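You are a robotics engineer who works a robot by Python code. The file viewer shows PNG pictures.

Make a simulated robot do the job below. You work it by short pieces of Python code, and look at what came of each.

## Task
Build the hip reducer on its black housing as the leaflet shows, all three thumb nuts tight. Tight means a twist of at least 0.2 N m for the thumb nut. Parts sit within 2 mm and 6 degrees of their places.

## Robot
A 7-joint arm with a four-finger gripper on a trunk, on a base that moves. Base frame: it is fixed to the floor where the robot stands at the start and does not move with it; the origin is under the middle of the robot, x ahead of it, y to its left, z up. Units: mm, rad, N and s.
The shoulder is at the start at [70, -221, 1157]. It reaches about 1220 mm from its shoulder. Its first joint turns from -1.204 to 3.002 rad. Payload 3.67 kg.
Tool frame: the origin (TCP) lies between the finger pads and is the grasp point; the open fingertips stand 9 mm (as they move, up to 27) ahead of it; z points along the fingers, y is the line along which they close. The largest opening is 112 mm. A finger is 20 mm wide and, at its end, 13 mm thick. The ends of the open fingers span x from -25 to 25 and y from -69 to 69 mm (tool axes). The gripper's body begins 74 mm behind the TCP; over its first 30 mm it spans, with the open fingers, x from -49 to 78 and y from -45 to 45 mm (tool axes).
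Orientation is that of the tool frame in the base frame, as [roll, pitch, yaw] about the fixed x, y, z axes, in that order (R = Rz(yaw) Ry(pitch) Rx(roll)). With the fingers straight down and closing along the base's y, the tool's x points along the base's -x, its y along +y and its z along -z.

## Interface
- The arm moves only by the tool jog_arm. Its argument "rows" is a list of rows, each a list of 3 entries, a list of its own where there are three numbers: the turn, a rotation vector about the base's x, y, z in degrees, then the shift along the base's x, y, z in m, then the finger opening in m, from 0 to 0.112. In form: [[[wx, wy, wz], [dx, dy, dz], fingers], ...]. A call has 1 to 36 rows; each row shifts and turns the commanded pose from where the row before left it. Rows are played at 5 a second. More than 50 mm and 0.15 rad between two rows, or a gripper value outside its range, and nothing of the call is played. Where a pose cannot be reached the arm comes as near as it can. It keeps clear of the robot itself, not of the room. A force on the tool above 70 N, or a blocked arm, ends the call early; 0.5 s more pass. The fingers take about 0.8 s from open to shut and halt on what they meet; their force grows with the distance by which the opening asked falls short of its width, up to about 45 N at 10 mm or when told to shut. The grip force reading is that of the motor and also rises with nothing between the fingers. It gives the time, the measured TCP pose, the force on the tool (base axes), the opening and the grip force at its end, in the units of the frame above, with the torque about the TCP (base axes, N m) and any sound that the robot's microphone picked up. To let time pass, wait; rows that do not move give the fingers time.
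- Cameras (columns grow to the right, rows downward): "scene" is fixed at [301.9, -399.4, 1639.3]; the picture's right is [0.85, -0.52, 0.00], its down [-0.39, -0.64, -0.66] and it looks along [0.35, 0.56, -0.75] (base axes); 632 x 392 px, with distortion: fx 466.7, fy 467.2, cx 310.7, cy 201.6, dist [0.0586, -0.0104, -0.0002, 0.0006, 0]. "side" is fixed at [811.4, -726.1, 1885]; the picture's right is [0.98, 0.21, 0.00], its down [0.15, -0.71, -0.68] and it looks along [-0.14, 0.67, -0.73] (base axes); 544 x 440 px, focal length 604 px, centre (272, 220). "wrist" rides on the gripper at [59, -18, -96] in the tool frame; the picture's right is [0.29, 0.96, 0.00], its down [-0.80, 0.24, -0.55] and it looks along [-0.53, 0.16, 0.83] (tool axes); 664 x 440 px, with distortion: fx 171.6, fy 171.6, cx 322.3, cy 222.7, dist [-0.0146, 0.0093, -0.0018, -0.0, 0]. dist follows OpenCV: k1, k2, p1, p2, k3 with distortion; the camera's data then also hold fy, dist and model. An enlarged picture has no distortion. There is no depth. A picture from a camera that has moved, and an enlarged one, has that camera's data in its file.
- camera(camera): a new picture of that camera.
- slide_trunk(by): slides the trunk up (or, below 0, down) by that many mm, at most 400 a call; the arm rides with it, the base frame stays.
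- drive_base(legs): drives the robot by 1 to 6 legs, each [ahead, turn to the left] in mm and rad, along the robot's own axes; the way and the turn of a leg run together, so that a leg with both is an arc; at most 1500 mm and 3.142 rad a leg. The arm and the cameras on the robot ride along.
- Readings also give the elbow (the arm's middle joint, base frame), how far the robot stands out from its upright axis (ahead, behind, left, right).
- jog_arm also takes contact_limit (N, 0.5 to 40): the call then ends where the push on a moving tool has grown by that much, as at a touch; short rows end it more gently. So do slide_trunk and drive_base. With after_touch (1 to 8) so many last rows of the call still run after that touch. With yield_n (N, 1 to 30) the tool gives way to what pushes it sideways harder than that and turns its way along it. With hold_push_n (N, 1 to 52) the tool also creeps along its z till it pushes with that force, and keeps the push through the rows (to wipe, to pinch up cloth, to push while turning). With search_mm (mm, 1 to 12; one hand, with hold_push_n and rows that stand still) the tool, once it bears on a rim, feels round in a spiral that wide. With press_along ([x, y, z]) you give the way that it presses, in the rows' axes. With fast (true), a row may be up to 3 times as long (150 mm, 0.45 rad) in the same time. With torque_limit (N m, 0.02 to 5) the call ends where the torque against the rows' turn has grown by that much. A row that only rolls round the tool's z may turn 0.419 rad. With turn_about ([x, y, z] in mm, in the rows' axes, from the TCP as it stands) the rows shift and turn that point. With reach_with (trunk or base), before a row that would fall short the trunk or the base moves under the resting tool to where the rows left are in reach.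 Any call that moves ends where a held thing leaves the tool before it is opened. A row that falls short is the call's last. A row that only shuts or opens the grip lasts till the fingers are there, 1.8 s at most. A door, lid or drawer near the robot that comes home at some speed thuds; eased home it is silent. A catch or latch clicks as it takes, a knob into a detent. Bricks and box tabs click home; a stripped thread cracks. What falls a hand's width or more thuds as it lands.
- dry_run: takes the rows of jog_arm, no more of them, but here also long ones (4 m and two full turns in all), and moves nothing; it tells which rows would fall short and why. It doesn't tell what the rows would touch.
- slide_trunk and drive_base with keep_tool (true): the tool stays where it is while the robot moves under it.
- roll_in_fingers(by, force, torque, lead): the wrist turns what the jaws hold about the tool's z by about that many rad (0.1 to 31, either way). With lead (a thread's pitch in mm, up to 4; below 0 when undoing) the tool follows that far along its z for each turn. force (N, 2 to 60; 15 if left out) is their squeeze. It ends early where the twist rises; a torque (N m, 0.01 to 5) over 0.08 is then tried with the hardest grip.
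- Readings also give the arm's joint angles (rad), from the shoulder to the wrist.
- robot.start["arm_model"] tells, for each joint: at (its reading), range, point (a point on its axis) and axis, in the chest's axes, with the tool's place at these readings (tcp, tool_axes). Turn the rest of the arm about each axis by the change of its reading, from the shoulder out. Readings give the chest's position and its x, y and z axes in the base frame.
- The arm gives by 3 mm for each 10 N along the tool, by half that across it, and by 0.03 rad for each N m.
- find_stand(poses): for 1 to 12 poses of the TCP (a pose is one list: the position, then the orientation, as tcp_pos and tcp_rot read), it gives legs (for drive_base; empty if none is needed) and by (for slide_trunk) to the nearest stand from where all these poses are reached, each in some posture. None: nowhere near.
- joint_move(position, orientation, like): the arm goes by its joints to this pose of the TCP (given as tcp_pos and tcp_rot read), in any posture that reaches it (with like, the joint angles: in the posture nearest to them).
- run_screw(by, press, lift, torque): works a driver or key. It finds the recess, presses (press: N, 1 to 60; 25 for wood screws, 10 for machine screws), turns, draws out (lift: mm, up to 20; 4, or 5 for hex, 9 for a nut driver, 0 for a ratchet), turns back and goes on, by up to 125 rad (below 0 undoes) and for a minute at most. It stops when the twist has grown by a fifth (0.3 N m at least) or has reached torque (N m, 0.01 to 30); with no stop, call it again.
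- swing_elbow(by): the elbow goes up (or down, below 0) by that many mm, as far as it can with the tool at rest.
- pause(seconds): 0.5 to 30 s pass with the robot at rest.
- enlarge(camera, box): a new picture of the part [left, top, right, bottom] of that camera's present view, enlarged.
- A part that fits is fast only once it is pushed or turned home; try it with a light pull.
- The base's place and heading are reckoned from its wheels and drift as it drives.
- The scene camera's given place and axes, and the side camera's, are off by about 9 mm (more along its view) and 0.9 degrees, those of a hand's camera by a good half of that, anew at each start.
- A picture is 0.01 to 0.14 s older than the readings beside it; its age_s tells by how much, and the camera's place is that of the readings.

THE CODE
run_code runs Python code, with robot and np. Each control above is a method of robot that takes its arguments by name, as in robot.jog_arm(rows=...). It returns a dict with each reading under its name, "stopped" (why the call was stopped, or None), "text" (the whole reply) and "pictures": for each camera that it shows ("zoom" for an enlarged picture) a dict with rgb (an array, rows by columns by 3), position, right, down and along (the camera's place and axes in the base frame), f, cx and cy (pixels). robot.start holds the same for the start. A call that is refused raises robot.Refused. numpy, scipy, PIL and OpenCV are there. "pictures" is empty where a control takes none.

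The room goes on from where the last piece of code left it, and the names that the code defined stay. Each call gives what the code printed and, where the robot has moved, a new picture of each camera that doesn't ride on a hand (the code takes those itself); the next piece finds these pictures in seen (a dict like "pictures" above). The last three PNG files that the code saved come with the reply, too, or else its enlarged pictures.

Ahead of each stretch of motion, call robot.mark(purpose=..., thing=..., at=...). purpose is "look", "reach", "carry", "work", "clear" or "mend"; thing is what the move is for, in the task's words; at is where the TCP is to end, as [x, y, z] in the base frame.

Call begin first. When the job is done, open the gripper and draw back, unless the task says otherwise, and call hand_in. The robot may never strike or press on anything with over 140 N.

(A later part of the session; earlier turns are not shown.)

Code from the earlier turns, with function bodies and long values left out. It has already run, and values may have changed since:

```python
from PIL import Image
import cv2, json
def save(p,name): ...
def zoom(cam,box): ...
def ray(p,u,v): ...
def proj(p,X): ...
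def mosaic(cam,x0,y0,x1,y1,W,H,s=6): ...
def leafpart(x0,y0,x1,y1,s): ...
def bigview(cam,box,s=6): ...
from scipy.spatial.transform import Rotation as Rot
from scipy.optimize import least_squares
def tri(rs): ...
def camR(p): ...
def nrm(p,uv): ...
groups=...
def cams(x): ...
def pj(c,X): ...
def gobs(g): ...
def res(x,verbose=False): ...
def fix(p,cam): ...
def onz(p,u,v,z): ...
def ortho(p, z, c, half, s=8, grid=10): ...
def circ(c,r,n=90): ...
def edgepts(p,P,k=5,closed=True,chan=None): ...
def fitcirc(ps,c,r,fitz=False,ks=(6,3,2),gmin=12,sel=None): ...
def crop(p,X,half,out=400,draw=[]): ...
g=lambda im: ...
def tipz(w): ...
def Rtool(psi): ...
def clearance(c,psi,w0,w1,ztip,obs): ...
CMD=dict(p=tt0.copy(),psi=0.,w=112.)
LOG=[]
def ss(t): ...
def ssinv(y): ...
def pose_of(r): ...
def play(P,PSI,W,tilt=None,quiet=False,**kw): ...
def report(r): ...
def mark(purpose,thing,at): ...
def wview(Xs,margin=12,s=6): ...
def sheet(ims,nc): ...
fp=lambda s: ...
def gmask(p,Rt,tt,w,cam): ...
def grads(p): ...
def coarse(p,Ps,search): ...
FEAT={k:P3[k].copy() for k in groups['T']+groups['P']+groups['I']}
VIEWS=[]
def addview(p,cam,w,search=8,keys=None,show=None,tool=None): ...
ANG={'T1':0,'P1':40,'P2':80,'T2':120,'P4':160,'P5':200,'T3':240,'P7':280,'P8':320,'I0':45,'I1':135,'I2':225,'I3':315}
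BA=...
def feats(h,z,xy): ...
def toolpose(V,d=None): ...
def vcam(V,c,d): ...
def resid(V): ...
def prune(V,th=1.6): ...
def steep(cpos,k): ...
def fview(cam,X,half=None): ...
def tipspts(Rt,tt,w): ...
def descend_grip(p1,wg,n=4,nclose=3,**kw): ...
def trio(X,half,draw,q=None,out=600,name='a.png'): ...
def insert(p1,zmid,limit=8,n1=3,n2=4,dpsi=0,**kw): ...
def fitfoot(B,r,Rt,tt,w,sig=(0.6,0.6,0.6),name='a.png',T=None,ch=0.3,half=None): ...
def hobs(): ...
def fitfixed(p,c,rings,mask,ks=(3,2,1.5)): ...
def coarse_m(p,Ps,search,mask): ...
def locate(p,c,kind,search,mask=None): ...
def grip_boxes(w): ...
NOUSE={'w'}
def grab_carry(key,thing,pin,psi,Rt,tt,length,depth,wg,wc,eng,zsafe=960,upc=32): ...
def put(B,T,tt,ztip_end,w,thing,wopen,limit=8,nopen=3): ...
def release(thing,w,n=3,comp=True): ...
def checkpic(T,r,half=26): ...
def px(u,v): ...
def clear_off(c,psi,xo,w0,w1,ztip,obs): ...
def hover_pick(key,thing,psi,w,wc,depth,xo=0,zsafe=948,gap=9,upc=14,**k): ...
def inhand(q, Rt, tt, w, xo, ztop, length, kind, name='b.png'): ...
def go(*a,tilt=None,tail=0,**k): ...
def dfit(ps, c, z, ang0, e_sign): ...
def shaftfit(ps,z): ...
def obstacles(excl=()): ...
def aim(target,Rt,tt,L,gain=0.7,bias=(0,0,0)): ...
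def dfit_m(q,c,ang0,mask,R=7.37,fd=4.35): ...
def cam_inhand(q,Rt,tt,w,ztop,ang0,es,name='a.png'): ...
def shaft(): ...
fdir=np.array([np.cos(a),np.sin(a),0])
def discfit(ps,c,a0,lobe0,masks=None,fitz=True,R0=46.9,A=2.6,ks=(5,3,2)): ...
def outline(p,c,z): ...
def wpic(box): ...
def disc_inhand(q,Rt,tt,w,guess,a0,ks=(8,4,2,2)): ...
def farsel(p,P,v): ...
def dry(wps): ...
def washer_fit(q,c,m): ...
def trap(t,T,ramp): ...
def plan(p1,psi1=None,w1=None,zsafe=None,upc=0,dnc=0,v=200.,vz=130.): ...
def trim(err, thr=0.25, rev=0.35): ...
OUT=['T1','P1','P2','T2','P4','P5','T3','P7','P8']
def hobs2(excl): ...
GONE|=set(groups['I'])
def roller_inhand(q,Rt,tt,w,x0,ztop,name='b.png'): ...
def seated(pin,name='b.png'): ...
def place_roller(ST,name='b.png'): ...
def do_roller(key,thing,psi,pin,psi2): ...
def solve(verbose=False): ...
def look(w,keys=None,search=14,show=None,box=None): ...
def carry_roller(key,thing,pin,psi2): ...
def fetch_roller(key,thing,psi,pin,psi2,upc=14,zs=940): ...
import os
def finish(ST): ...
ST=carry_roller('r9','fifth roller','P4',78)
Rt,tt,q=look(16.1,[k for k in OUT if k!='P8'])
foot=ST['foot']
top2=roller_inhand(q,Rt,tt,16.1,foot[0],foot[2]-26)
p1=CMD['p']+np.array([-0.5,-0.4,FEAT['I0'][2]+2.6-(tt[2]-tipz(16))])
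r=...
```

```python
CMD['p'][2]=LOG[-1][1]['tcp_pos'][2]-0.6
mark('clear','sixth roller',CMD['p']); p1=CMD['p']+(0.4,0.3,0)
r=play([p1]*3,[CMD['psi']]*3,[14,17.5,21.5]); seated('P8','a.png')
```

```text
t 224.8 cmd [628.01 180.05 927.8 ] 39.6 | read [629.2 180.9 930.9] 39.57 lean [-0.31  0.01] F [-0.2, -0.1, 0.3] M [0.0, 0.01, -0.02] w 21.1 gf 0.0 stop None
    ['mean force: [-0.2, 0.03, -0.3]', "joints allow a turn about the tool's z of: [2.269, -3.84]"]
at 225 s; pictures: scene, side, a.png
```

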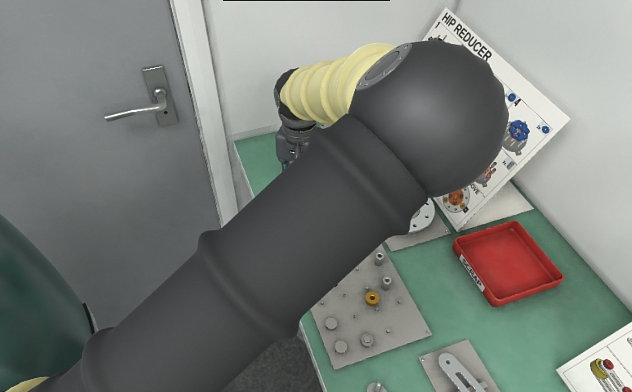

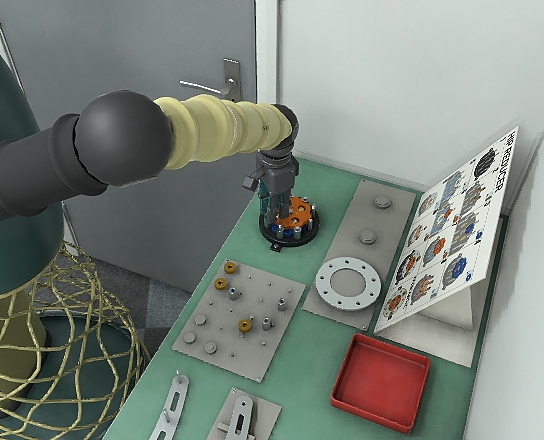

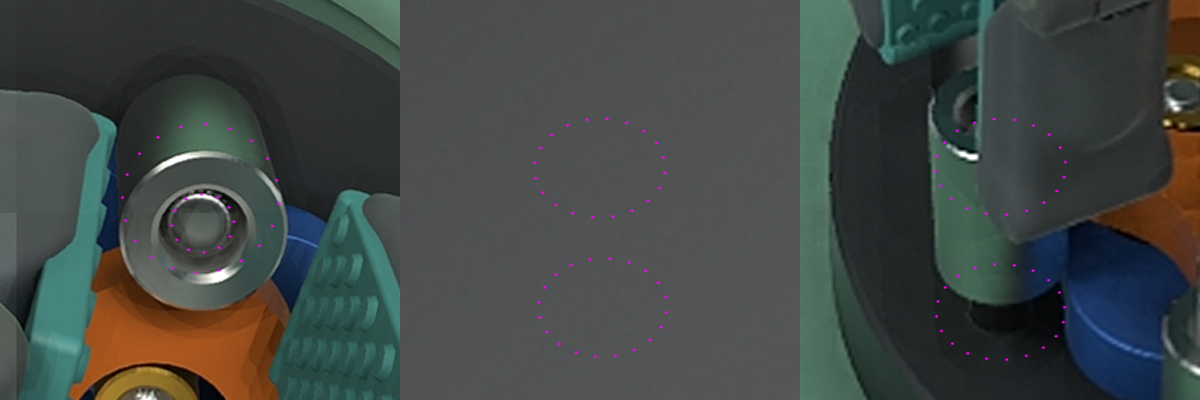

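```python
Rt,tt,q=look(21.1,[k for k in OUT if k!='P8'],box=(200,110,480,330))
zH=FEAT['I0'][2]-24
def prof(c,lobe,z,n=360,pr=(46.72,3.04,-0.2,-0.07)):
    th=np.linspace(0,2*np.pi,n,endpoint=False); d=th-np.radians(lobe); r=pr[0]+pr[1]*np.cos(8*d)+pr[2]*np.cos(16*d)+pr[3]*np.cos(24*d)
    return np.c_[c[0]+r*np.cos(th),c[1]+r*np.sin(th),np.full(n,z)]
Pb=prof(shaft()+3*fdir,BA['h'][2]+22.5,zH+10,180); Po=prof(shaft()-3*fdir,BA['h'][2],zH+23,180)
X=FEAT['P8'].copy(); X[2]=zH+18
sv=fix(bigview('side',[250,185,330,255]),'side')
Image.fromarray(np.hstack([crop(q,X,48,900,[Pb,Po,circ(FEAT['P8'],3,12),circ((*FEAT['P8'][:2],zH+36),7.8,20)]),crop(sv,shaft()-(0,0,20),72,900,[Pb,Po])])).save('a.png')
for k in OUT:
    print(k,'nominal gap blue',(np.linalg.norm(prof(shaft()+3*fdir,BA['h'][2]+22.5,0,1440)[:,:2]-FEAT[k][:2],axis=1).min()-7.8).round(2),'orange',(np.linalg.norm(prof(shaft()-3*fdir,BA['h'][2],0,1440)[:,:2]-FEAT[k][:2],axis=1).min()-7.8).round(2))
```

```text
n 0 rms 0 tool [629.11 180.5  929.98] -cmd [1.1  0.46 2.18] rot err [-0.08  0.27 -0.14] | vis-read [0.09 0.4  0.92]
T1 nominal gap blue 0.65 orange 0.71
P1 nominal gap blue 0.66 orange 0.67
P2 nominal gap blue 0.76 orange 0.74
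T2 nominal gap blue 0.7 orange 0.72
P4 nominal gap blue 0.69 orange 0.63
P5 nominal gap blue 0.69 orange 0.64
T3 nominal gap blue 0.69 orange 0.73
P7 nominal gap blue 0.75 orange 0.74
P8 nominal gap blue 0.66 orange 0.68
at 225 s; pictures: a.png
```

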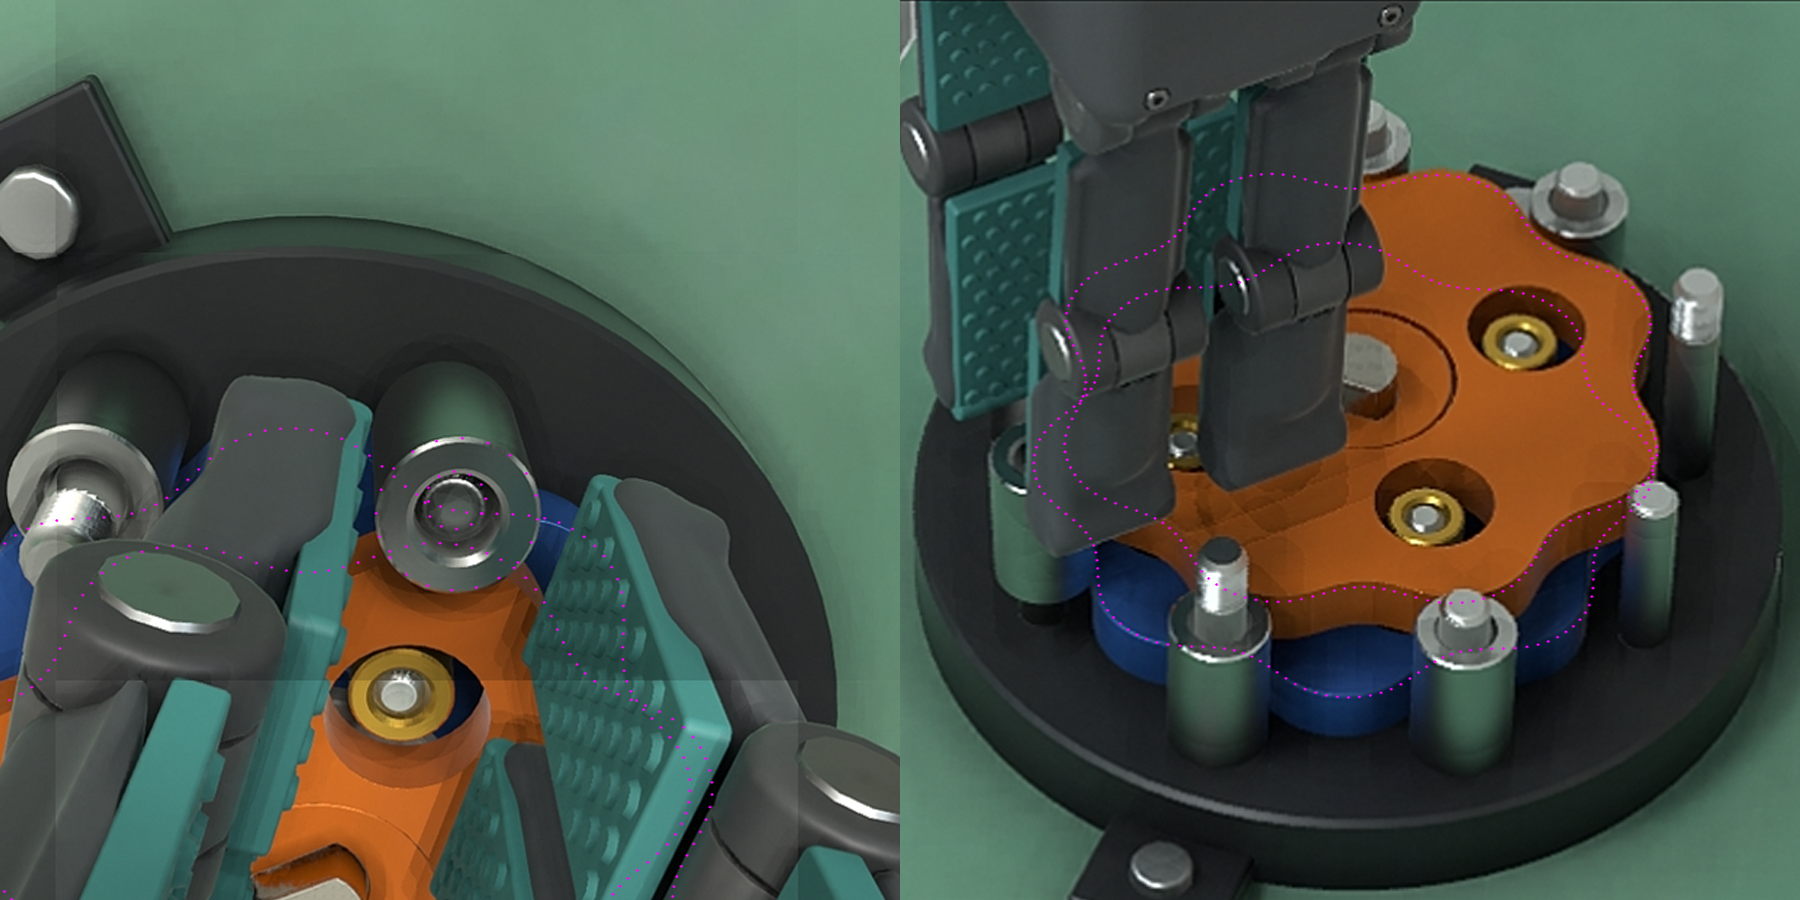

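```python
CMD['p']=tt-np.array([0.3,0.2,0.5])
inw=shaft()-FEAT['P8']; inw[2]=0; inw/=np.linalg.norm(inw)
p0=CMD['p'].copy(); c0=FEAT['P8']-Rtool(CMD['psi'])[:,0]*15; p0[:2]=c0[:2]-0.6*inw[:2]-np.array([0.3,0.2])
mark('mend','sixth roller',p0-(0,0,6))
P=[p0,p0,p0,p0-(0,0,1.5),p0-(0,0,3)+0.5*inw,p0-(0,0,4.5)+1.2*inw,p0-(0,0,6)+1.6*inw]
r=play(P,[CMD['psi']]*7,[16,11,9.5,9.5,9.5,9.5,9.5],contact_limit=12); seated('P8','a.png')
```

```text
t 226.5 cmd [628.49 180.51 923.48] 39.6 | read [627.2 178.8 928.4] 39.57 lean [-0.23 -0.08] F [2.5, -1.6, 6.6] M [-0.14, -0.02, 0.04] w 10.2 gf 0.4 stop None
    ["joints allow a turn about the tool's z of: [2.269, -3.84]"]
at 227 s; pictures: scene, side, a.png
```

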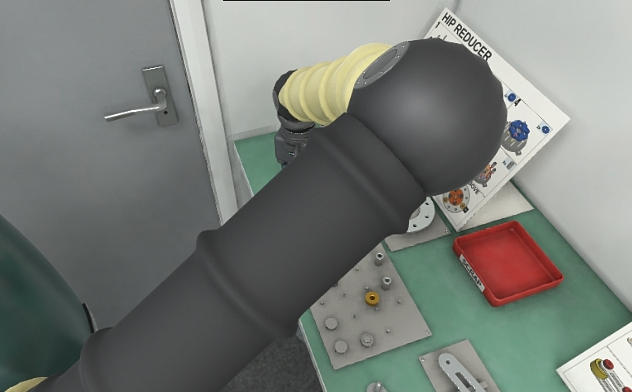

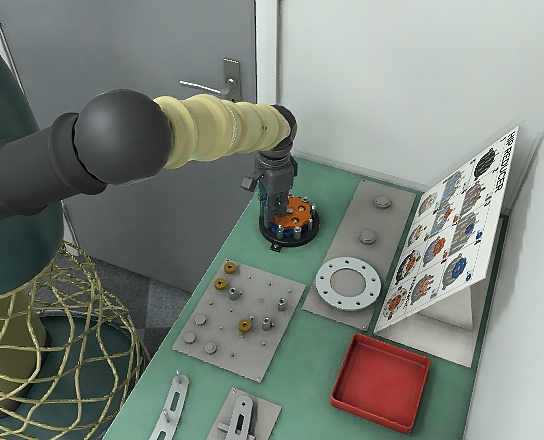

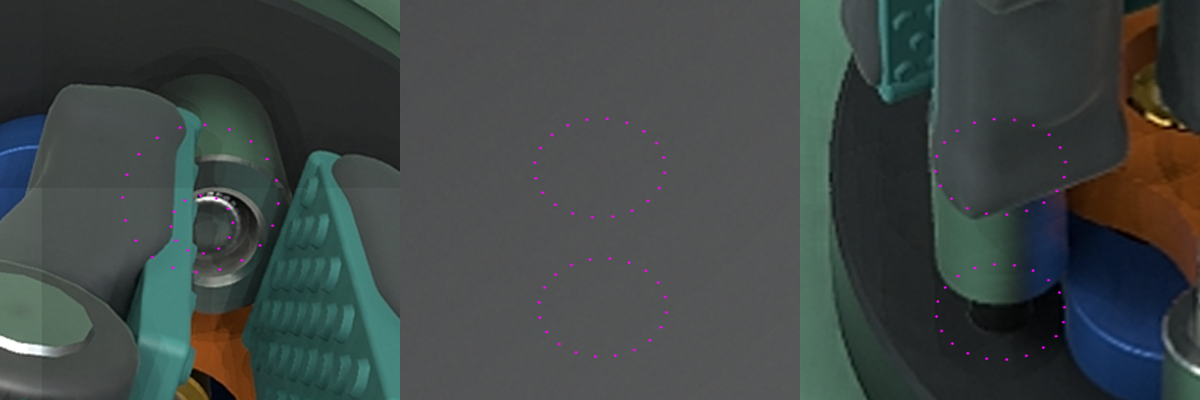

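```python
c0=FEAT['P8']-Rtool(CMD['psi'])[:,0]*15
p0=CMD['p'].copy(); pa=p0+(0,0,4.5)
r=play([pa,pa],[CMD['psi']]*2,[14,22])
Rt,tt,q=look(r['width'],[k for k in OUT if k!='P8'])
top=roller_inhand(q,Rt,tt,r['width'],15,tt[2]-(zH+36)); print('roller top in tool',top)
p1=CMD['p']+np.r_[(Rt@np.array([0,top[1],0]))[:2]*0.7,(zH+36-7+tipz(15.6))-tt[2]]
r=insert(p1,CMD['p'][2]-2,5,n1=2,n2=2)
if not r['stopped']:
    r=play([CMD['p']]*3,[CMD['psi']]*3,[17,13,11])
seated('P8','a.png')
```

```text
t 227.2 cmd [628.49 180.51 927.98] 39.6 | read [627.1 179.1 928.9] 39.51 lean [-0.24 -0.24] F [0.0, -1.6, -0.2] M [-0.02, 0.0, 0.0] w 22.0 gf 0.0 stop None
    ["joints allow a turn about the tool's z of: [2.269, -3.84]"]
n 0 rms 0 tool [626.47 179.25 928.87] -cmd [-2.02 -1.26  0.89] rot err [-0.19  0.32 -0.03] | vis-read [ 0.63 -0.15  0.03]
roller top in tool [13.25 -0.06 28.81]
t 228.4 cmd [628.51 180.48 918.62] 39.6 | read [627.8 181.9 918.6] 39.51 lean [-0.32 -0.15] F [0.3, -0.3, 0.2] M [-0.03, -0.03, -0.02] w 22.0 gf 0.0 stop None
    ["joints allow a turn about the tool's z of: [2.269, -3.84]"]
t 229.6 cmd [628.51 180.48 918.62] 39.6 | read [627.6 181.9 919. ] 39.63 lean [-0.12 -0.22] F [2.1, -1.3, 0.3] M [-0.01, -0.02, 0.02] w 16.1 gf 17.1 stop None
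    ['mean force: [0.51, -0.36, 0.07]', "joints allow a turn about the tool's z of: [2.269, -3.84]"]
at 230 s; pictures: scene, side, a.png
```

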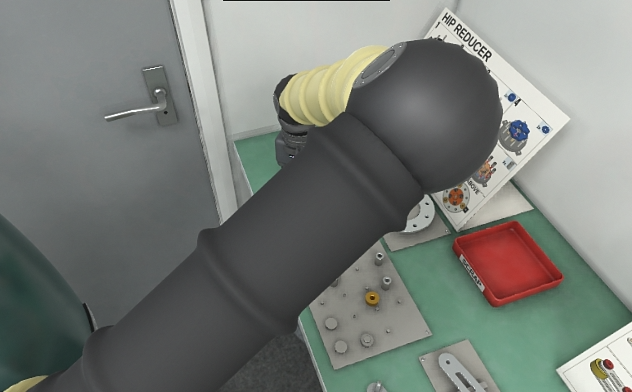

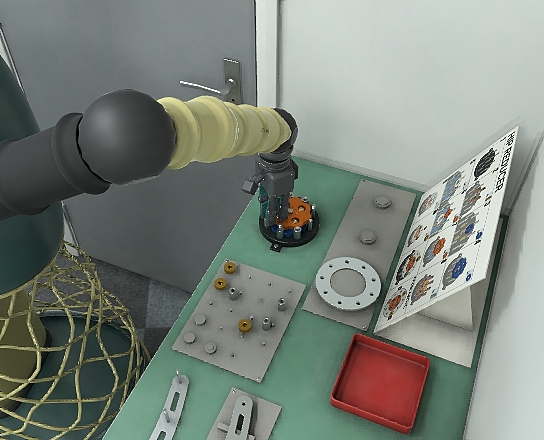

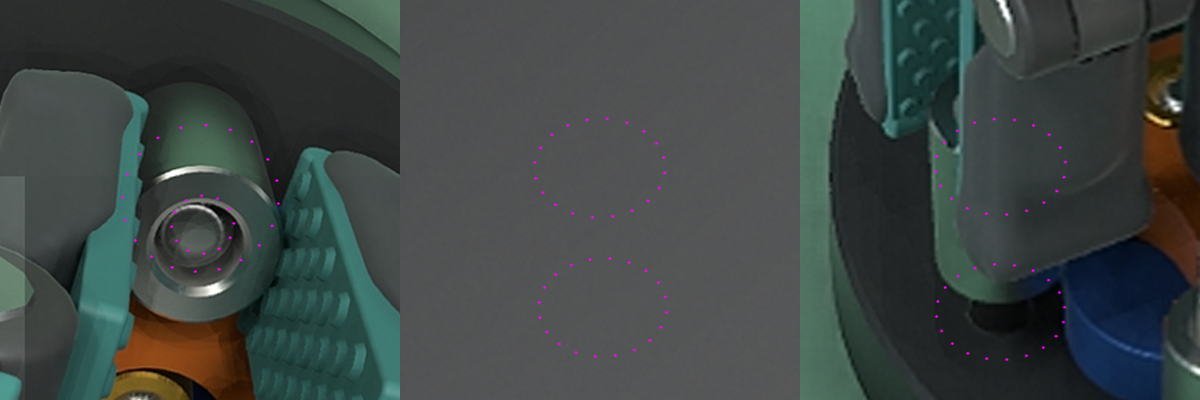

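```python
u=-inw; ang=2.6; rv=np.array([u[1],-u[0],0])*ang
piv=FEAT['P8'].copy(); d=CMD['p']-piv; sh=Rot.from_rotvec(np.radians(rv)).apply(d)-d; print(sh)
side=np.array([0.4,-0.3,0])+0.3*u
wq=0.011
rows=[[[0,0,0],list((np.array([0,0,0.9])+side)/1000),wq],[list(rv/2),list(sh/2000),wq],[list(rv/2),list(sh/2000),wq],[[0,0,0],[0,0,-0.0015],wq],[[0,0,0],[0,0,-0.0015],wq]]
rows=[[[float(a) for a in r_[0]],[float(a) for a in r_[1]],r_[2]] for r_ in rows]
r=robot.jog_arm(rows=rows,contact_limit=10)
CMD['p']=CMD['p']+side+sh+np.array([0,0,0.9-3.0]); TILT=rv[:2].copy(); LOG.append((dict(CMD),{k:v for k,v in r.items() if k!='pictures'})); report(r)
seated('P8','a.png')
```

```text
[ 0.78  0.64 -0.73]
t 230.9 cmd [629.46 180.63 915.79] 39.6 | read [629.  181.1 917.8] 39.74 lean [-2.04 -1.58] F [0.6, -0.5, 3.1] M [-0.03, -0.03, -0.03] w 16.1 gf 17.0 stop None
    ["joints allow a turn about the tool's z of: [2.269, -3.84]"]
at 231 s; pictures: scene, side, a.png
```

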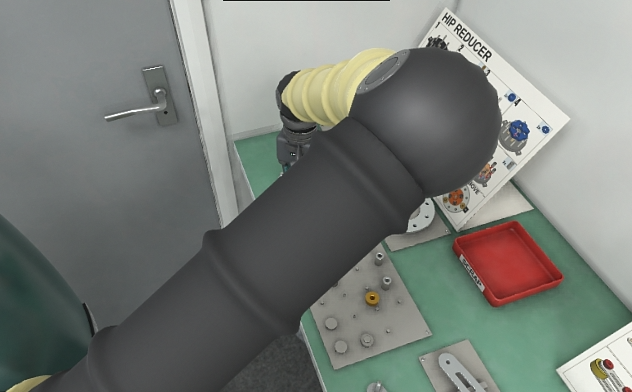

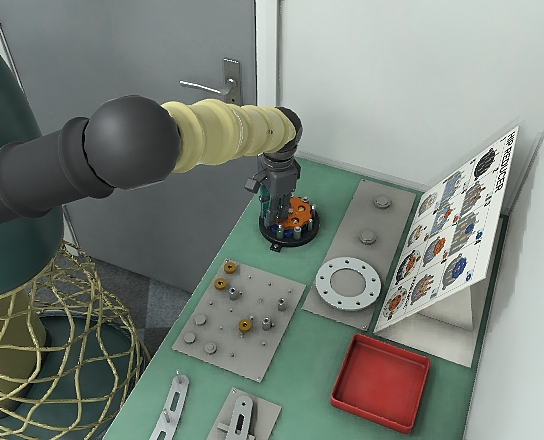

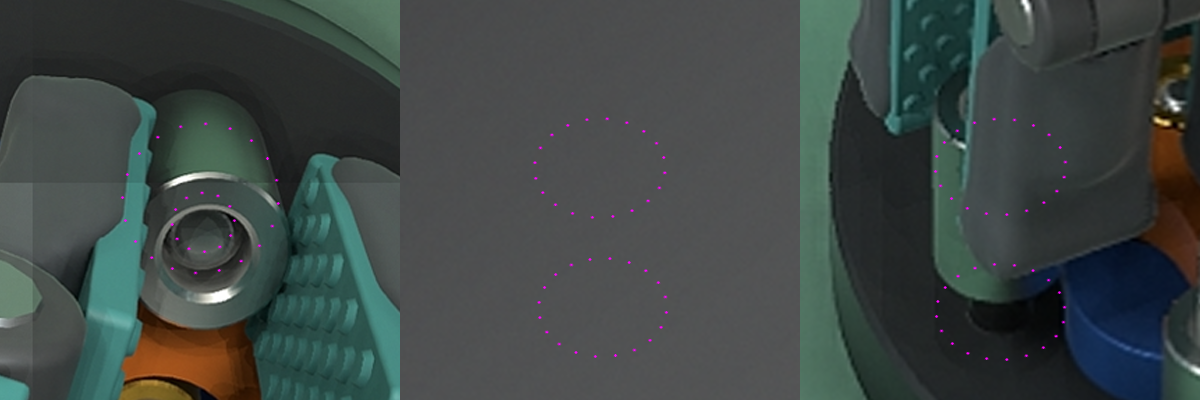

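```python
sv=fix(bigview('side',[250,185,330,255]),'side')
cb0=shaft()+3*fdir; lb0=BA['h'][2]+22.5
def bluemask(p):
    a=p['rgb'].astype(float); return (a[...,2]>a[...,0]*1.6)&(a[...,2]>a[...,1]*1.25)&(a[...,2]>25)
X=FEAT['P8'].copy(); X[2]=zH+8
Pb=prof(cb0,lb0,zH+10,240); Pb0=prof(cb0,lb0,zH,240)
g=lambda im:(255*(im/255.)**0.6).astype(np.uint8)
X2=cb0+fdir*40; X2[2]=zH+6
Image.fromarray(np.vstack([g(crop(sv,X2+(-22,5,0),30,1000,[Pb,Pb0]))[250:850],g(crop(sv,X2+(30,0,0),30,1000,[Pb,Pb0]))[200:800]])).save('a.png')
P=prof(cb0,lb0,0,1440)[:,:2]
for k in OUT:
    i=np.linalg.norm(P-FEAT[k][:2],axis=1).argmin(); d=FEAT[k][:2]-P[i]; print(k,'push dir',np.degrees(np.arctan2(d[1],d[0])).round(0),'radial',round(BA['h'][2]+ANG[k]))
```

```text
T1 push dir -101.0 radial -101
P1 push dir -35.0 radial -61
P2 push dir 6.0 radial -21
T2 push dir 40.0 radial 19
P4 push dir 66.0 radial 59
P5 push dir 93.0 radial 99
T3 push dir 119.0 radial 139
P7 push dir 151.0 radial 179
P8 push dir -166.0 radial 219
at 231 s; pictures: a.png
```

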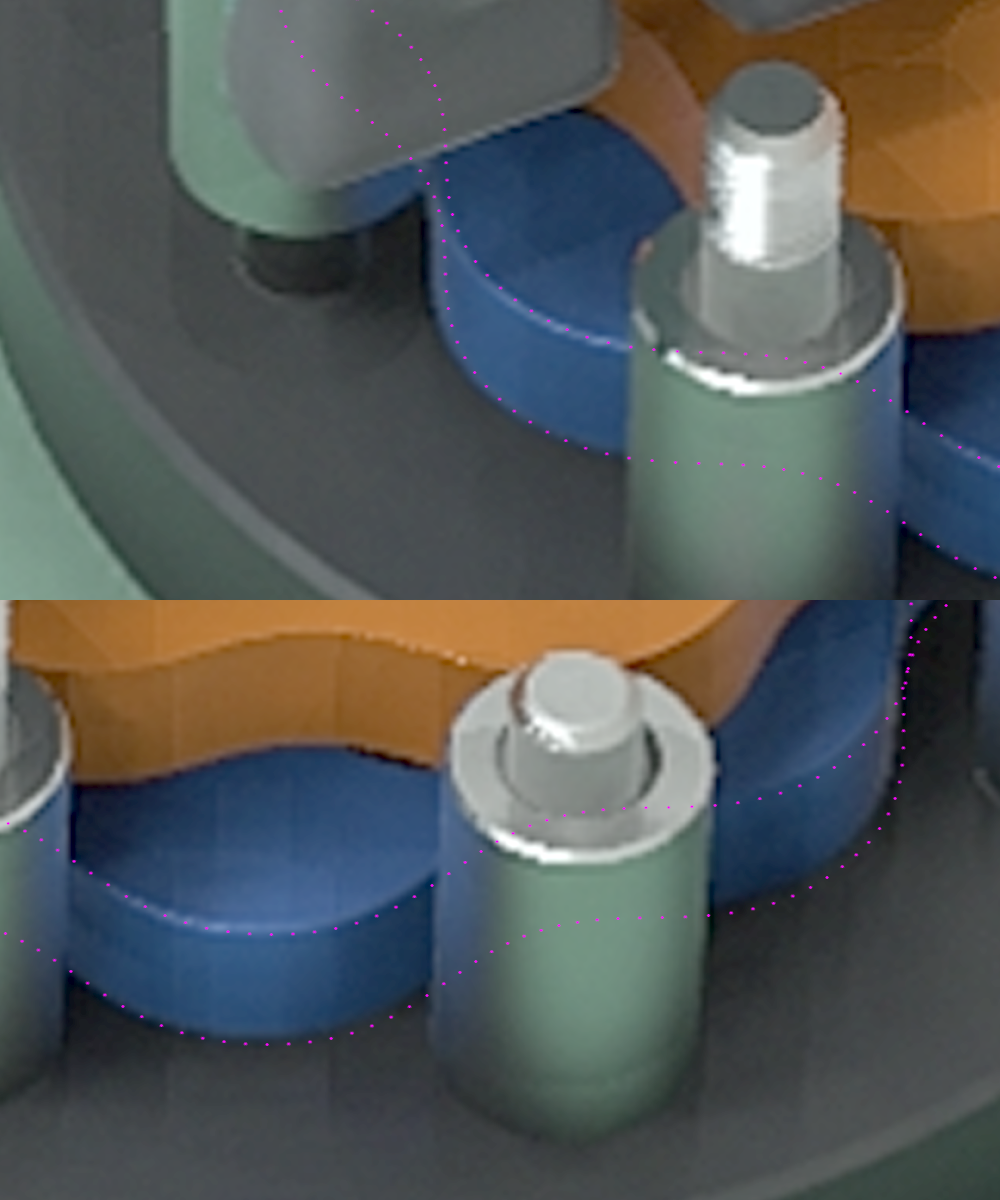

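```python
p0=CMD['p'].copy(); s_=np.array([-0.95,-0.25,0])
P=[p0+(0,0,1.8),p0+s_+(0,0,2.4),p0+s_+(0,0,1.2),p0+s_+(0,0,0),p0+s_+(0,0,-1.0)]
r=play(P,[CMD['psi']]*5,[11]*5,contact_limit=10)
sv=fix(bigview('side',[250,185,330,255]),'side')
Image.fromarray(g(crop(sv,X2+(-22,5,0),30,800,[Pb,Pb0]))[100:600]).save('a.png')
```

```text
t 232.1 cmd [628.51 180.38 914.79] 39.6 | read [628.9 180.4 916.5] 39.74 lean [-1.7  -1.37] F [3.2, 1.1, 2.9] M [0.02, -0.15, 0.07] w 16.1 gf 16.7 stop None
    ["joints allow a turn about the tool's z of: [2.269, -3.84]"]
at 232 s; pictures: scene, side, a.png
```

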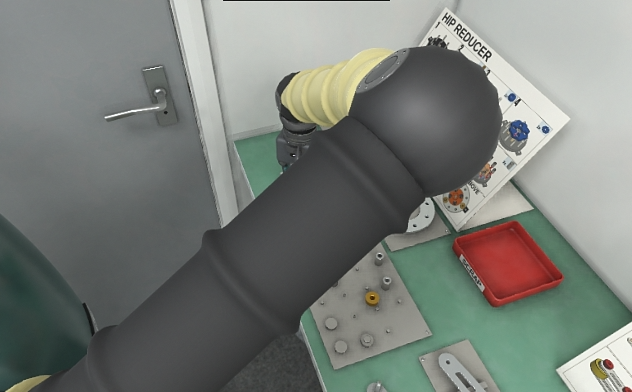

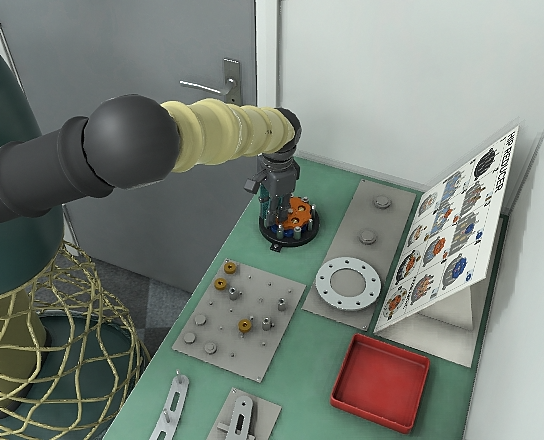

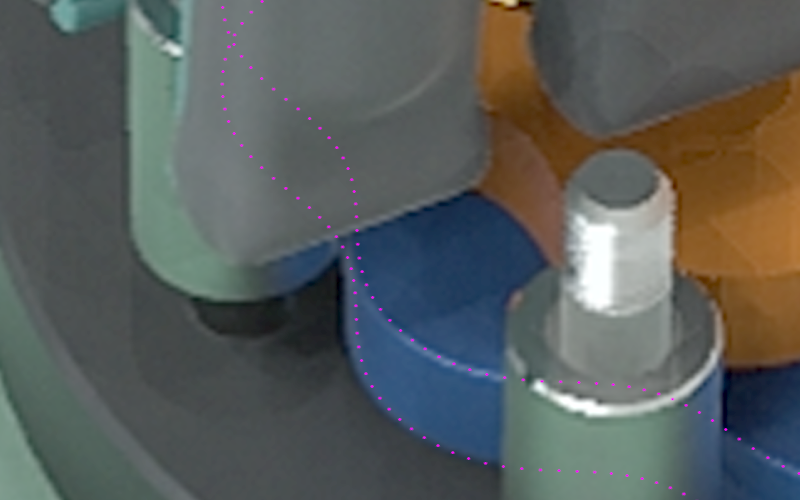

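```python
p0=CMD['p'].copy()
r=play([p0+(1.0,0.1,0),p0+(2.0,0.1,0)],[CMD['psi']]*2,[11,11],contact_limit=9)
mark('clear','sixth roller',CMD['p'])
p0=CMD['p']+(-0.8,0,0.3)
r=play([p0]*3,[CMD['psi']]*3,[14,18,21.5])
sv=fix(bigview('side',[250,185,330,255]),'side')
Image.fromarray(g(crop(sv,X2+(-22,5,0),30,800,[Pb,Pb0,circ((*FEAT['P8'][:2],zH),7.8,30)]))[100:600]).save('a.png')
```

```text
t 232.9 cmd [630.51 180.48 914.79] 39.6 | read [629.2 180.4 916.6] 39.4 lean [-1.96 -1.49] F [-1.3, 1.2, 6.0] M [0.03, 0.0, 0.11] w 16.1 gf 17.2 stop None
    ["joints allow a turn about the tool's z of: [2.269, -3.84]"]
t 234.3 cmd [629.71 180.48 915.09] 39.6 | read [628.4 180.3 916.8] 39.34 lean [-1.75 -1.39] F [-3.2, 1.7, 5.3] M [0.12, 0.0, 0.05] w 21.6 gf 0.1 stop None
    ['mean force: [-0.81, -0.79, 6.72]', "joints allow a turn about the tool's z of: [2.269, -3.84]"]
at 234 s; pictures: scene, side, a.png
```

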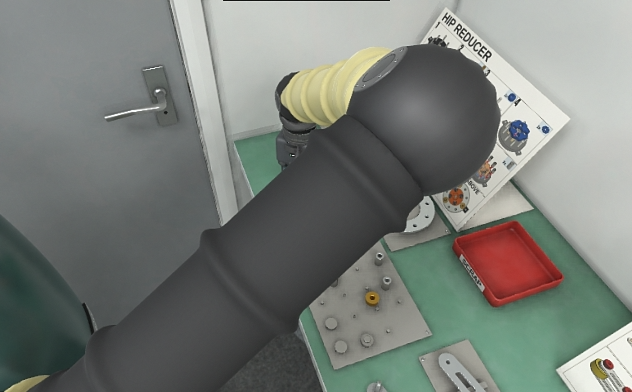

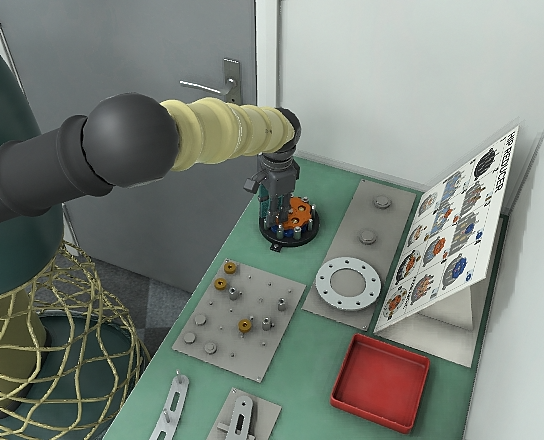

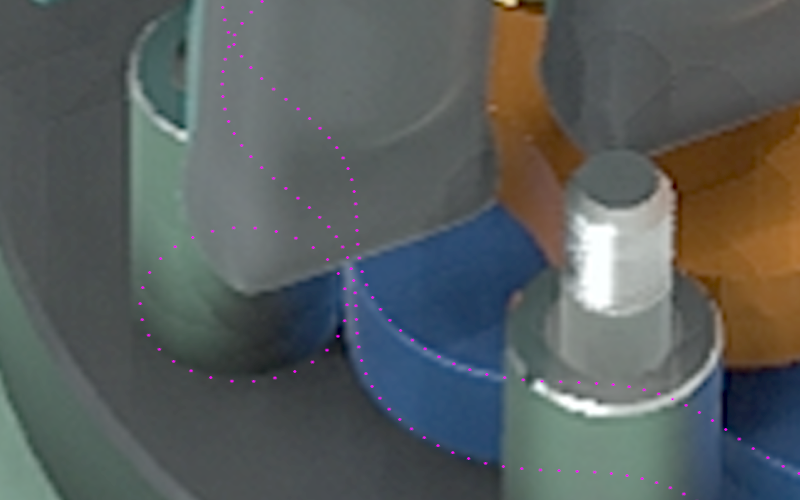

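```python
CMD['tilt']=TILT.copy()
def Rcmd(psi,tilt): return Rot.from_rotvec(np.radians([tilt[0],tilt[1],0]))*Rot.from_matrix(Rtool(psi))
def play(P,PSI,W,tilt=None,quiet=False,**kw):
    # tilt: the lean (deg about base x, y) to end with; level if left out
    t0=np.array(CMD.get('tilt',(0,0)),float); t1=np.zeros(2) if tilt is None else np.array(tilt,float)
    rows=[];p=CMD['p'];R=Rcmd(CMD['psi'],t0); n=len(P)
    for i,(a,b,c) in enumerate(zip(P,PSI,W)):
        R2=Rcmd(b,t0+(t1-t0)*ss((i+1)/max(1,min(n,8))))
        rows.append([[float(v) for v in np.degrees((R2*R.inv()).as_rotvec())],[float(v) for v in (np.array(a)-p)/1000],float(np.clip(c,0,112)/1000)]); p=np.array(a,float); R=R2
    r=robot.jog_arm(rows=rows,**kw)
    CMD.update(p=p,psi=float(PSI[-1]),w=float(W[-1]),tilt=t1); LOG.append((dict(CMD),{k:v for k,v in r.items() if k!='pictures'}))
    if not quiet: report(r)
    return r
def do_roller(key,thing,psi,pin,psi2,place=True):
    c=clear_off(FEAT[key],psi,15,15,23.5,871,obstacles([key]))[0]; print('clearance',round(c,1))
    if c<4: print('TOO TIGHT'); return
    ST=fetch_roller(key,thing,psi,pin,psi2,upc=22,zs=943); globals()['ST']=ST
    if ST is None or not place: return
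    return finish(ST)
for k in('r2','r4','r6'): print(k,[round(clear_off(FEAT[k],s,15,15,23.5,871,obstacles([k]))[0]) for s in range(-10,50,10)])
ok=do_roller('r2','seventh roller',25,'T2',19)
```

```text
r2 [22, 21, 22, 24, 27, 31]
r4 [46, 45, 47, 50, 49, 50]
r6 [22, 19, 15, 9, 2, 1]
clearance 25.5
n 4 rms 0.24 tool [700.08 -25.03 913.2 ] -cmd [-2.68 -1.07  0.69] rot err [-0.08 -0.01 -0.11] | vis-read [-0.88  0.14 -0.41]
tip-b [-2.68 -1.08  7.7 ]
grip 16.3 28.2 [-0.9, -0.2, 0.1] None
n 3 rms 0.29 tool [702.89 -23.57 897.13] -cmd [-1.34 -0.21 -0.19] rot err [ 0.04  0.14 -0.16] | vis-read [-0.83 -0.79 -0.19]
top in tool [15.17 -0.21 17.8 ]
n 7 rms 0.4 tool [723.37 228.19 954.67] -cmd [-2.05 -0.64  0.63] rot err [-0.15 -0.11  0.13] | vis-read [-0.17  0.38  0.19]
top again [15.43 -0.19 17.8 ]
foot-pin [-1.65 -0.79  4.62]
insert [1.6, -0.7, 0.4] None [725.6, 228.5, 917.8]
open 21.4 [0.7, 0.3, -0.3]
at 247 s; pictures: scene, side, a.png
```

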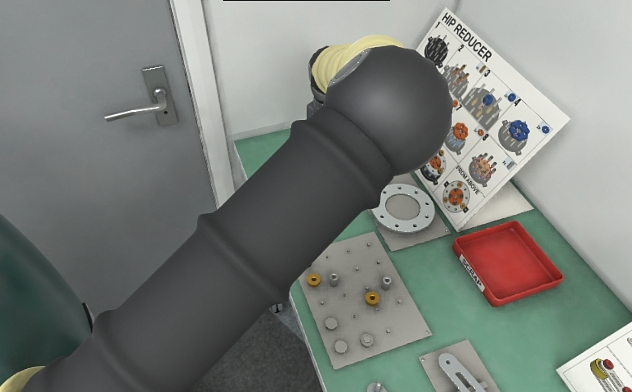

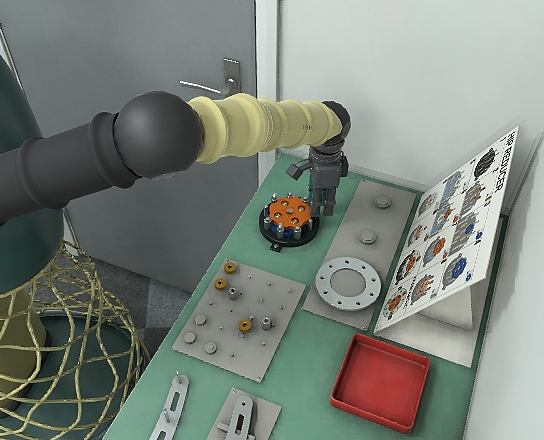

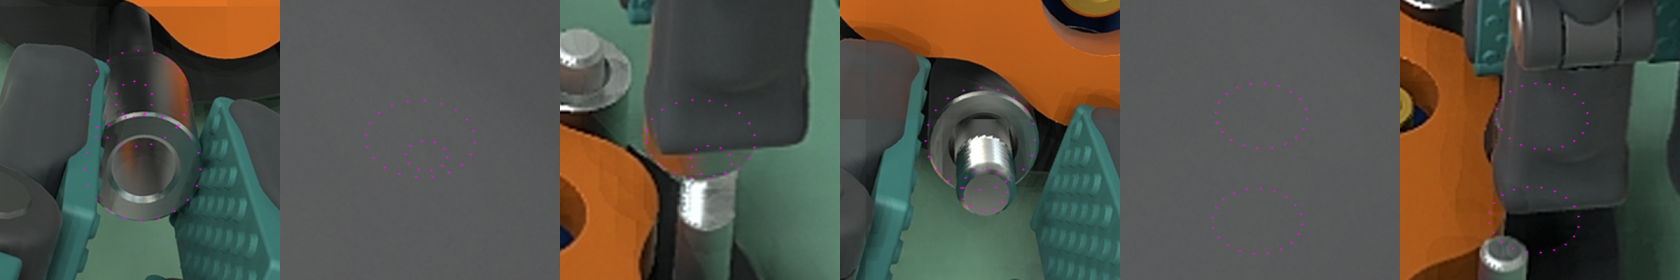

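```python
CMD['p']=CMD['p']+np.array([-1.3,-0.4,0.2])
sv=fix(bigview('side',[250,185,330,255]),'side')
v,C=discfit([sv],np.r_[(shaft()-3*fdir)[:2],zH+23],34.4,0,fitz=True,ks=(3,2,2)); print('orange',v,v[:2]-(shaft()-3*fdir)[:2],'top',v[2]-zH)
Po=prof(shaft()-3*fdir,BA['h'][2],zH+23,240)
dr=[Pb,Po]+[circ((*FEAT[k][:2],zH+26),7.8,16) for k in OUT]
Image.fromarray(g(crop(sv,shaft()-(0,0,18),72,1200,dr))[100:1100]).save('a.png')
```

```text
orange [659.07 209.22 887.07  34.5   29.05   9.41  15.61] [-0.44  0.84] top 22.999993770936157
at 247 s; pictures: a.png
```

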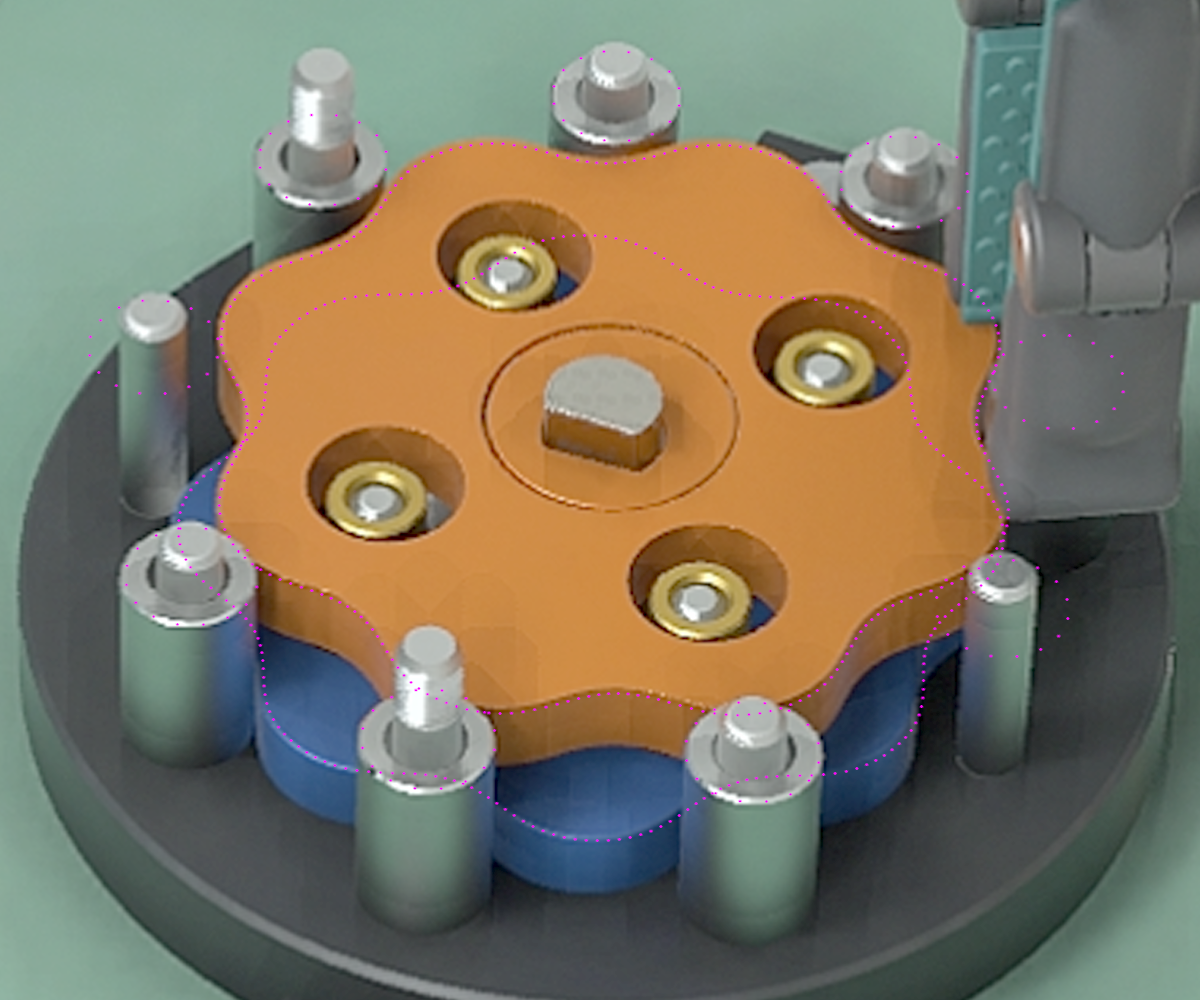

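```python
def footfit(q,Rt,tt,w,top):
    m=gmask(q,Rt,tt,w,'wrist'); f0=tt+Rt@(top+(0,0,25.7)); v=0.
    xh=Rt[:,0]
    for k in(7,4,2):
        P=circ(f0+v*xh,7.8,96); ee,n,g_,ok=edgepts(q,P,k); c=f0+v*xh; d=q['position'][:2]-c[:2]; d/=np.linalg.norm(d); u=np.round(proj(q,P)).astype(int)
        ok&=((P[:,:2]-c[:2])@d>0.5*7.8)&(m[u[:,1],u[:,0]]==0)&(g_>4)
        v=least_squares(lambda x:((proj(q,circ(f0+x[0]*xh,7.8,96))-ee)*n).sum(1)[ok],[v],loss='cauchy',f_scale=0.7).x[0]
    return v,int(ok.sum())
def pick_roller(key,thing,psi,depth=7.0):
    Rt,tt,q=hover_pick(key,thing,psi,23.5,15.6,depth,xo=15,zsafe=943,gap=7,upc=22,tail=3,quiet=True)
    r=LOG[-1][1]
    if r['stopped'] or np.abs(r['force']).max()>3.5: report(r); print('CHECK HOVER'); return
    b=FEAT[key].copy()
    r=descend_grip(aim(b-(0,0,depth),Rt,tt,(15,0,tipz(15.6)),gain=0.55),8.5,n=3,quiet=True); GONE.add(key)
    print('grip',r['width'],r['grasp_force'],r['force'],r['stopped'])
    Rt,tt,q=look(r['width'],groups['r']+groups['n']); zt_=(Rt.T@(b-tt))[2]-0.3
    top=roller_inhand(q,Rt,tt,r['width'],15,zt_); dx,n=footfit(q,Rt,tt,r['width'],top); foot=top+(dx,0,26); print('top',top,'foot dx',dx,n)
    Image.fromarray(crop(q,tt+Rt@(top+(0,0,10)),16,500,[circ(tt+Rt@(top+(0,0,.3)),7.8,20),circ(tt+Rt@(foot-(0,0,.3)),7.8,30)])).save('b.png')
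    return top,foot
def over_pin(top,foot,thing,pin,psi2):
    T=FEAT[pin]; dest=T-Rtool(psi2)@foot; end=dest.copy(); end[2]=FEAT['I0'][2]+2.6+tipz(15.6); mark('carry',thing,end)
    r=go(dest+(0.3,0,4.0),psi2,zsafe=961,upc=29,dnc=9,tail=3,quiet=True)
    if r['stopped']: report(r); return
    Rt,tt,q=look(r['width'],[k for k in OUT if k!=pin])
    top2=roller_inhand(q,Rt,tt,r['width'],top[0],top[2]); dx,n=footfit(q,Rt,tt,r['width'],top2); print('top again',top2,'foot dx',dx,n)
    B=tt+Rt@(top2+(dx,0,26)); print('foot-pin',B-T,'axis lean deg',np.degrees((Rt@np.array([dx,0,26]))[:2]/26))
    dr=[circ(B+(0,0,.3),7.8,20),circ(T,3,10)]
    Image.fromarray(np.hstack([crop(q,tt+Rt@(top+(0,0,10)),18,500,dr+[circ(tt+Rt@(top2+(0,0,.3)),7.8,20)])]+[crop(fview(c,B),B,20,500,dr) for c in('scene','side')])).save('a.png')
    return dict(Rt=Rt,tt=tt,B=B,foot=foot,pin=pin,thing=thing,moved=np.linalg.norm(top2-top),w=r['width'])
o=pick_roller('r4','eighth roller',5)
if o: ST=over_pin(*o,'eighth roller','P7',-0.4)
```

```text
n 4 rms 0.48 tool [601.46 -22.83 913.61] -cmd [0.56 0.99 1.11] rot err [ 0.01  0.1  -0.18] | vis-read [-0.7  -1.16 -1.17]
tip-b [0.51 1.04 8.13]
grip 16.2 26.6 [-0.4, 1.4, 0.8] None
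n 3 rms 0.14 tool [600.96 -24.18 898.71] -cmd [0.31 0.23 0.84] rot err [ 0.06  0.06 -0.21] | vis-read [-0.55  0.66 -1.24]
top [14.1  -0.24 19.37] foot dx 0.016644947040859892 18
n 2 rms 0.07 tool [617.66 207.22 945.76] -cmd [-0.72  1.07  0.29] rot err [0.16 0.1  0.15] | vis-read [ 0.05  0.77 -0.28]
top again [14.37 -0.2  19.37] foot dx -0.11619865878990557 23
foot-pin [-0.64  1.2   4.32] axis lean deg [0.15 0.16]
at 256 s; pictures: scene, side, b.png, a.png
```

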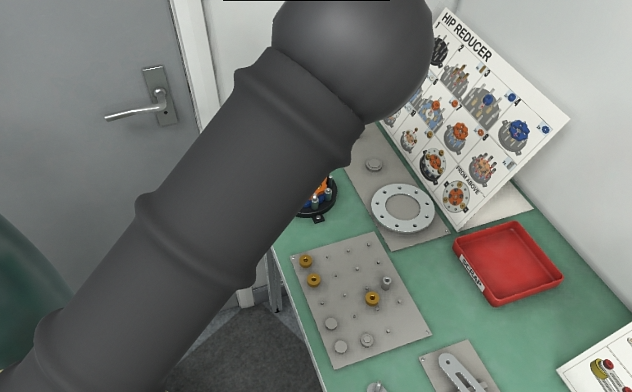

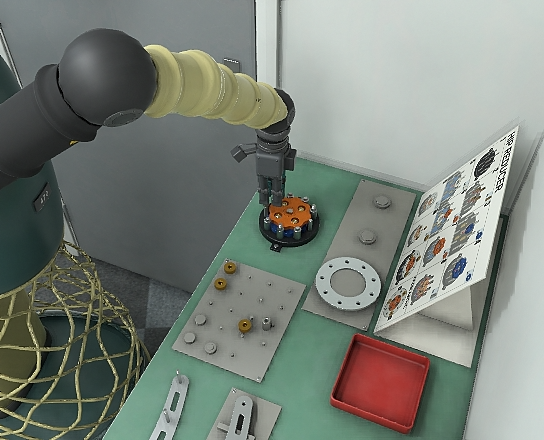

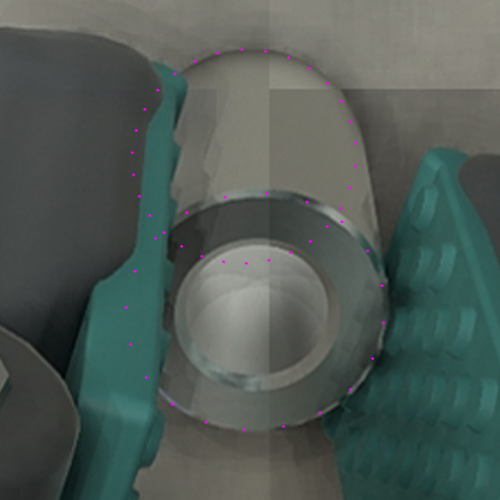

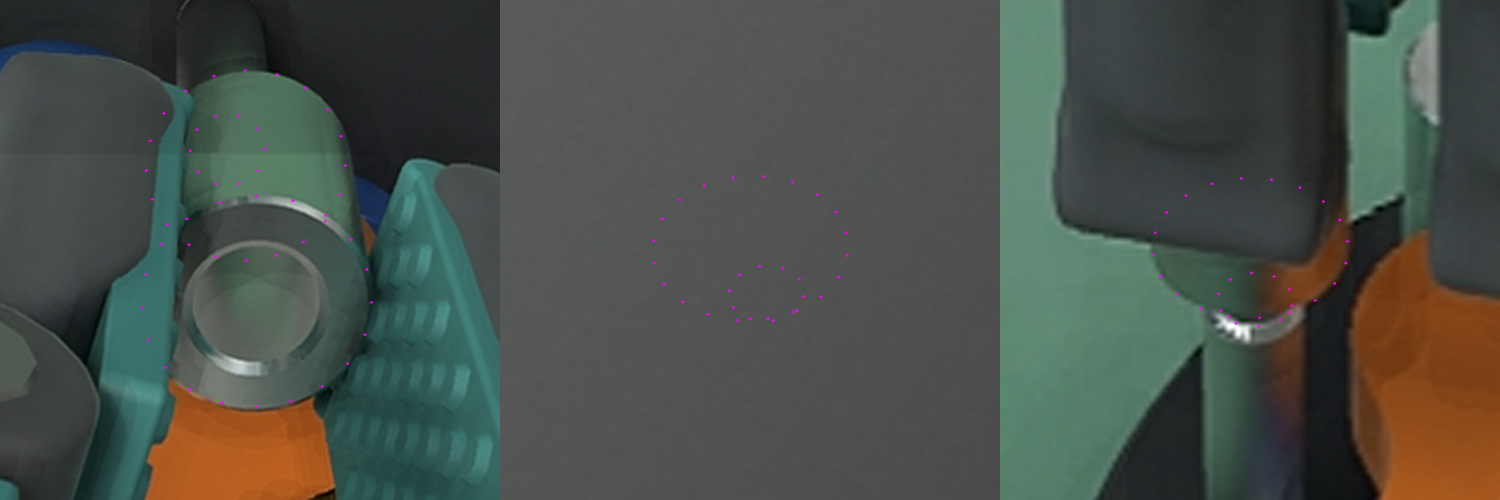

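```python
def place_biased(ST,bias):
    pin=ST['pin']; tt=ST['tt']; e=ST['B']-FEAT[pin]; bias=np.asarray(bias,float)
    dz=FEAT['I0'][2]+3.0-(tt[2]-tipz(ST['w'])); d=trim(e[:2]-0.3*bias,0.3,0.3); p0=CMD['p'].copy()
    zs=np.r_[-(e[2]-1)*np.array([.5,1]),np.linspace(-(e[2]-1),dz,7)[1:]]; fr=[.7,1,1,1,1,1,1,1]; fb=[0,0,0,0,.5,1,1,1]
    P=[p0+np.r_[d*a+0.8*bias*b,z] for a,b,z in zip(fr,fb,zs)]
    r=play(P,[CMD['psi']]*8,[CMD['w']]*8,contact_limit=9)
    if not r['stopped'] and abs(r['force'][2])<4:
        mark('clear',ST['thing'],CMD['p']); r=play([CMD['p']]*2,[CMD['psi']]*2,[17,21.5])
    seated(pin,'a.png')
place_biased(ST,(-0.75,0.42))
```

```text
t 257.9 cmd [618.08 205.69 917.26] -0.4 | read [619.  206.5 917.8] -0.61 lean [-0.46 -0.14] F [-1.3, -2.6, 0.9] M [-0.12, 0.06, 0.08] w 16.2 gf 26.0 stop None
    ["joints allow a turn about the tool's z of: [1.396, -4.538]"]
t 258.8 cmd [618.08 205.69 917.26] -0.4 | read [619.5 206.  918.4] -0.61 lean [-0.23  0.04] F [-0.6, 0.4, 0.7] M [0.0, 0.0, 0.02] w 21.7 gf 0.0 stop None
    ['mean force: [-0.27, -0.77, 0.37]', "joints allow a turn about the tool's z of: [1.396, -4.538]"]
at 259 s; pictures: scene, side, a.png
```

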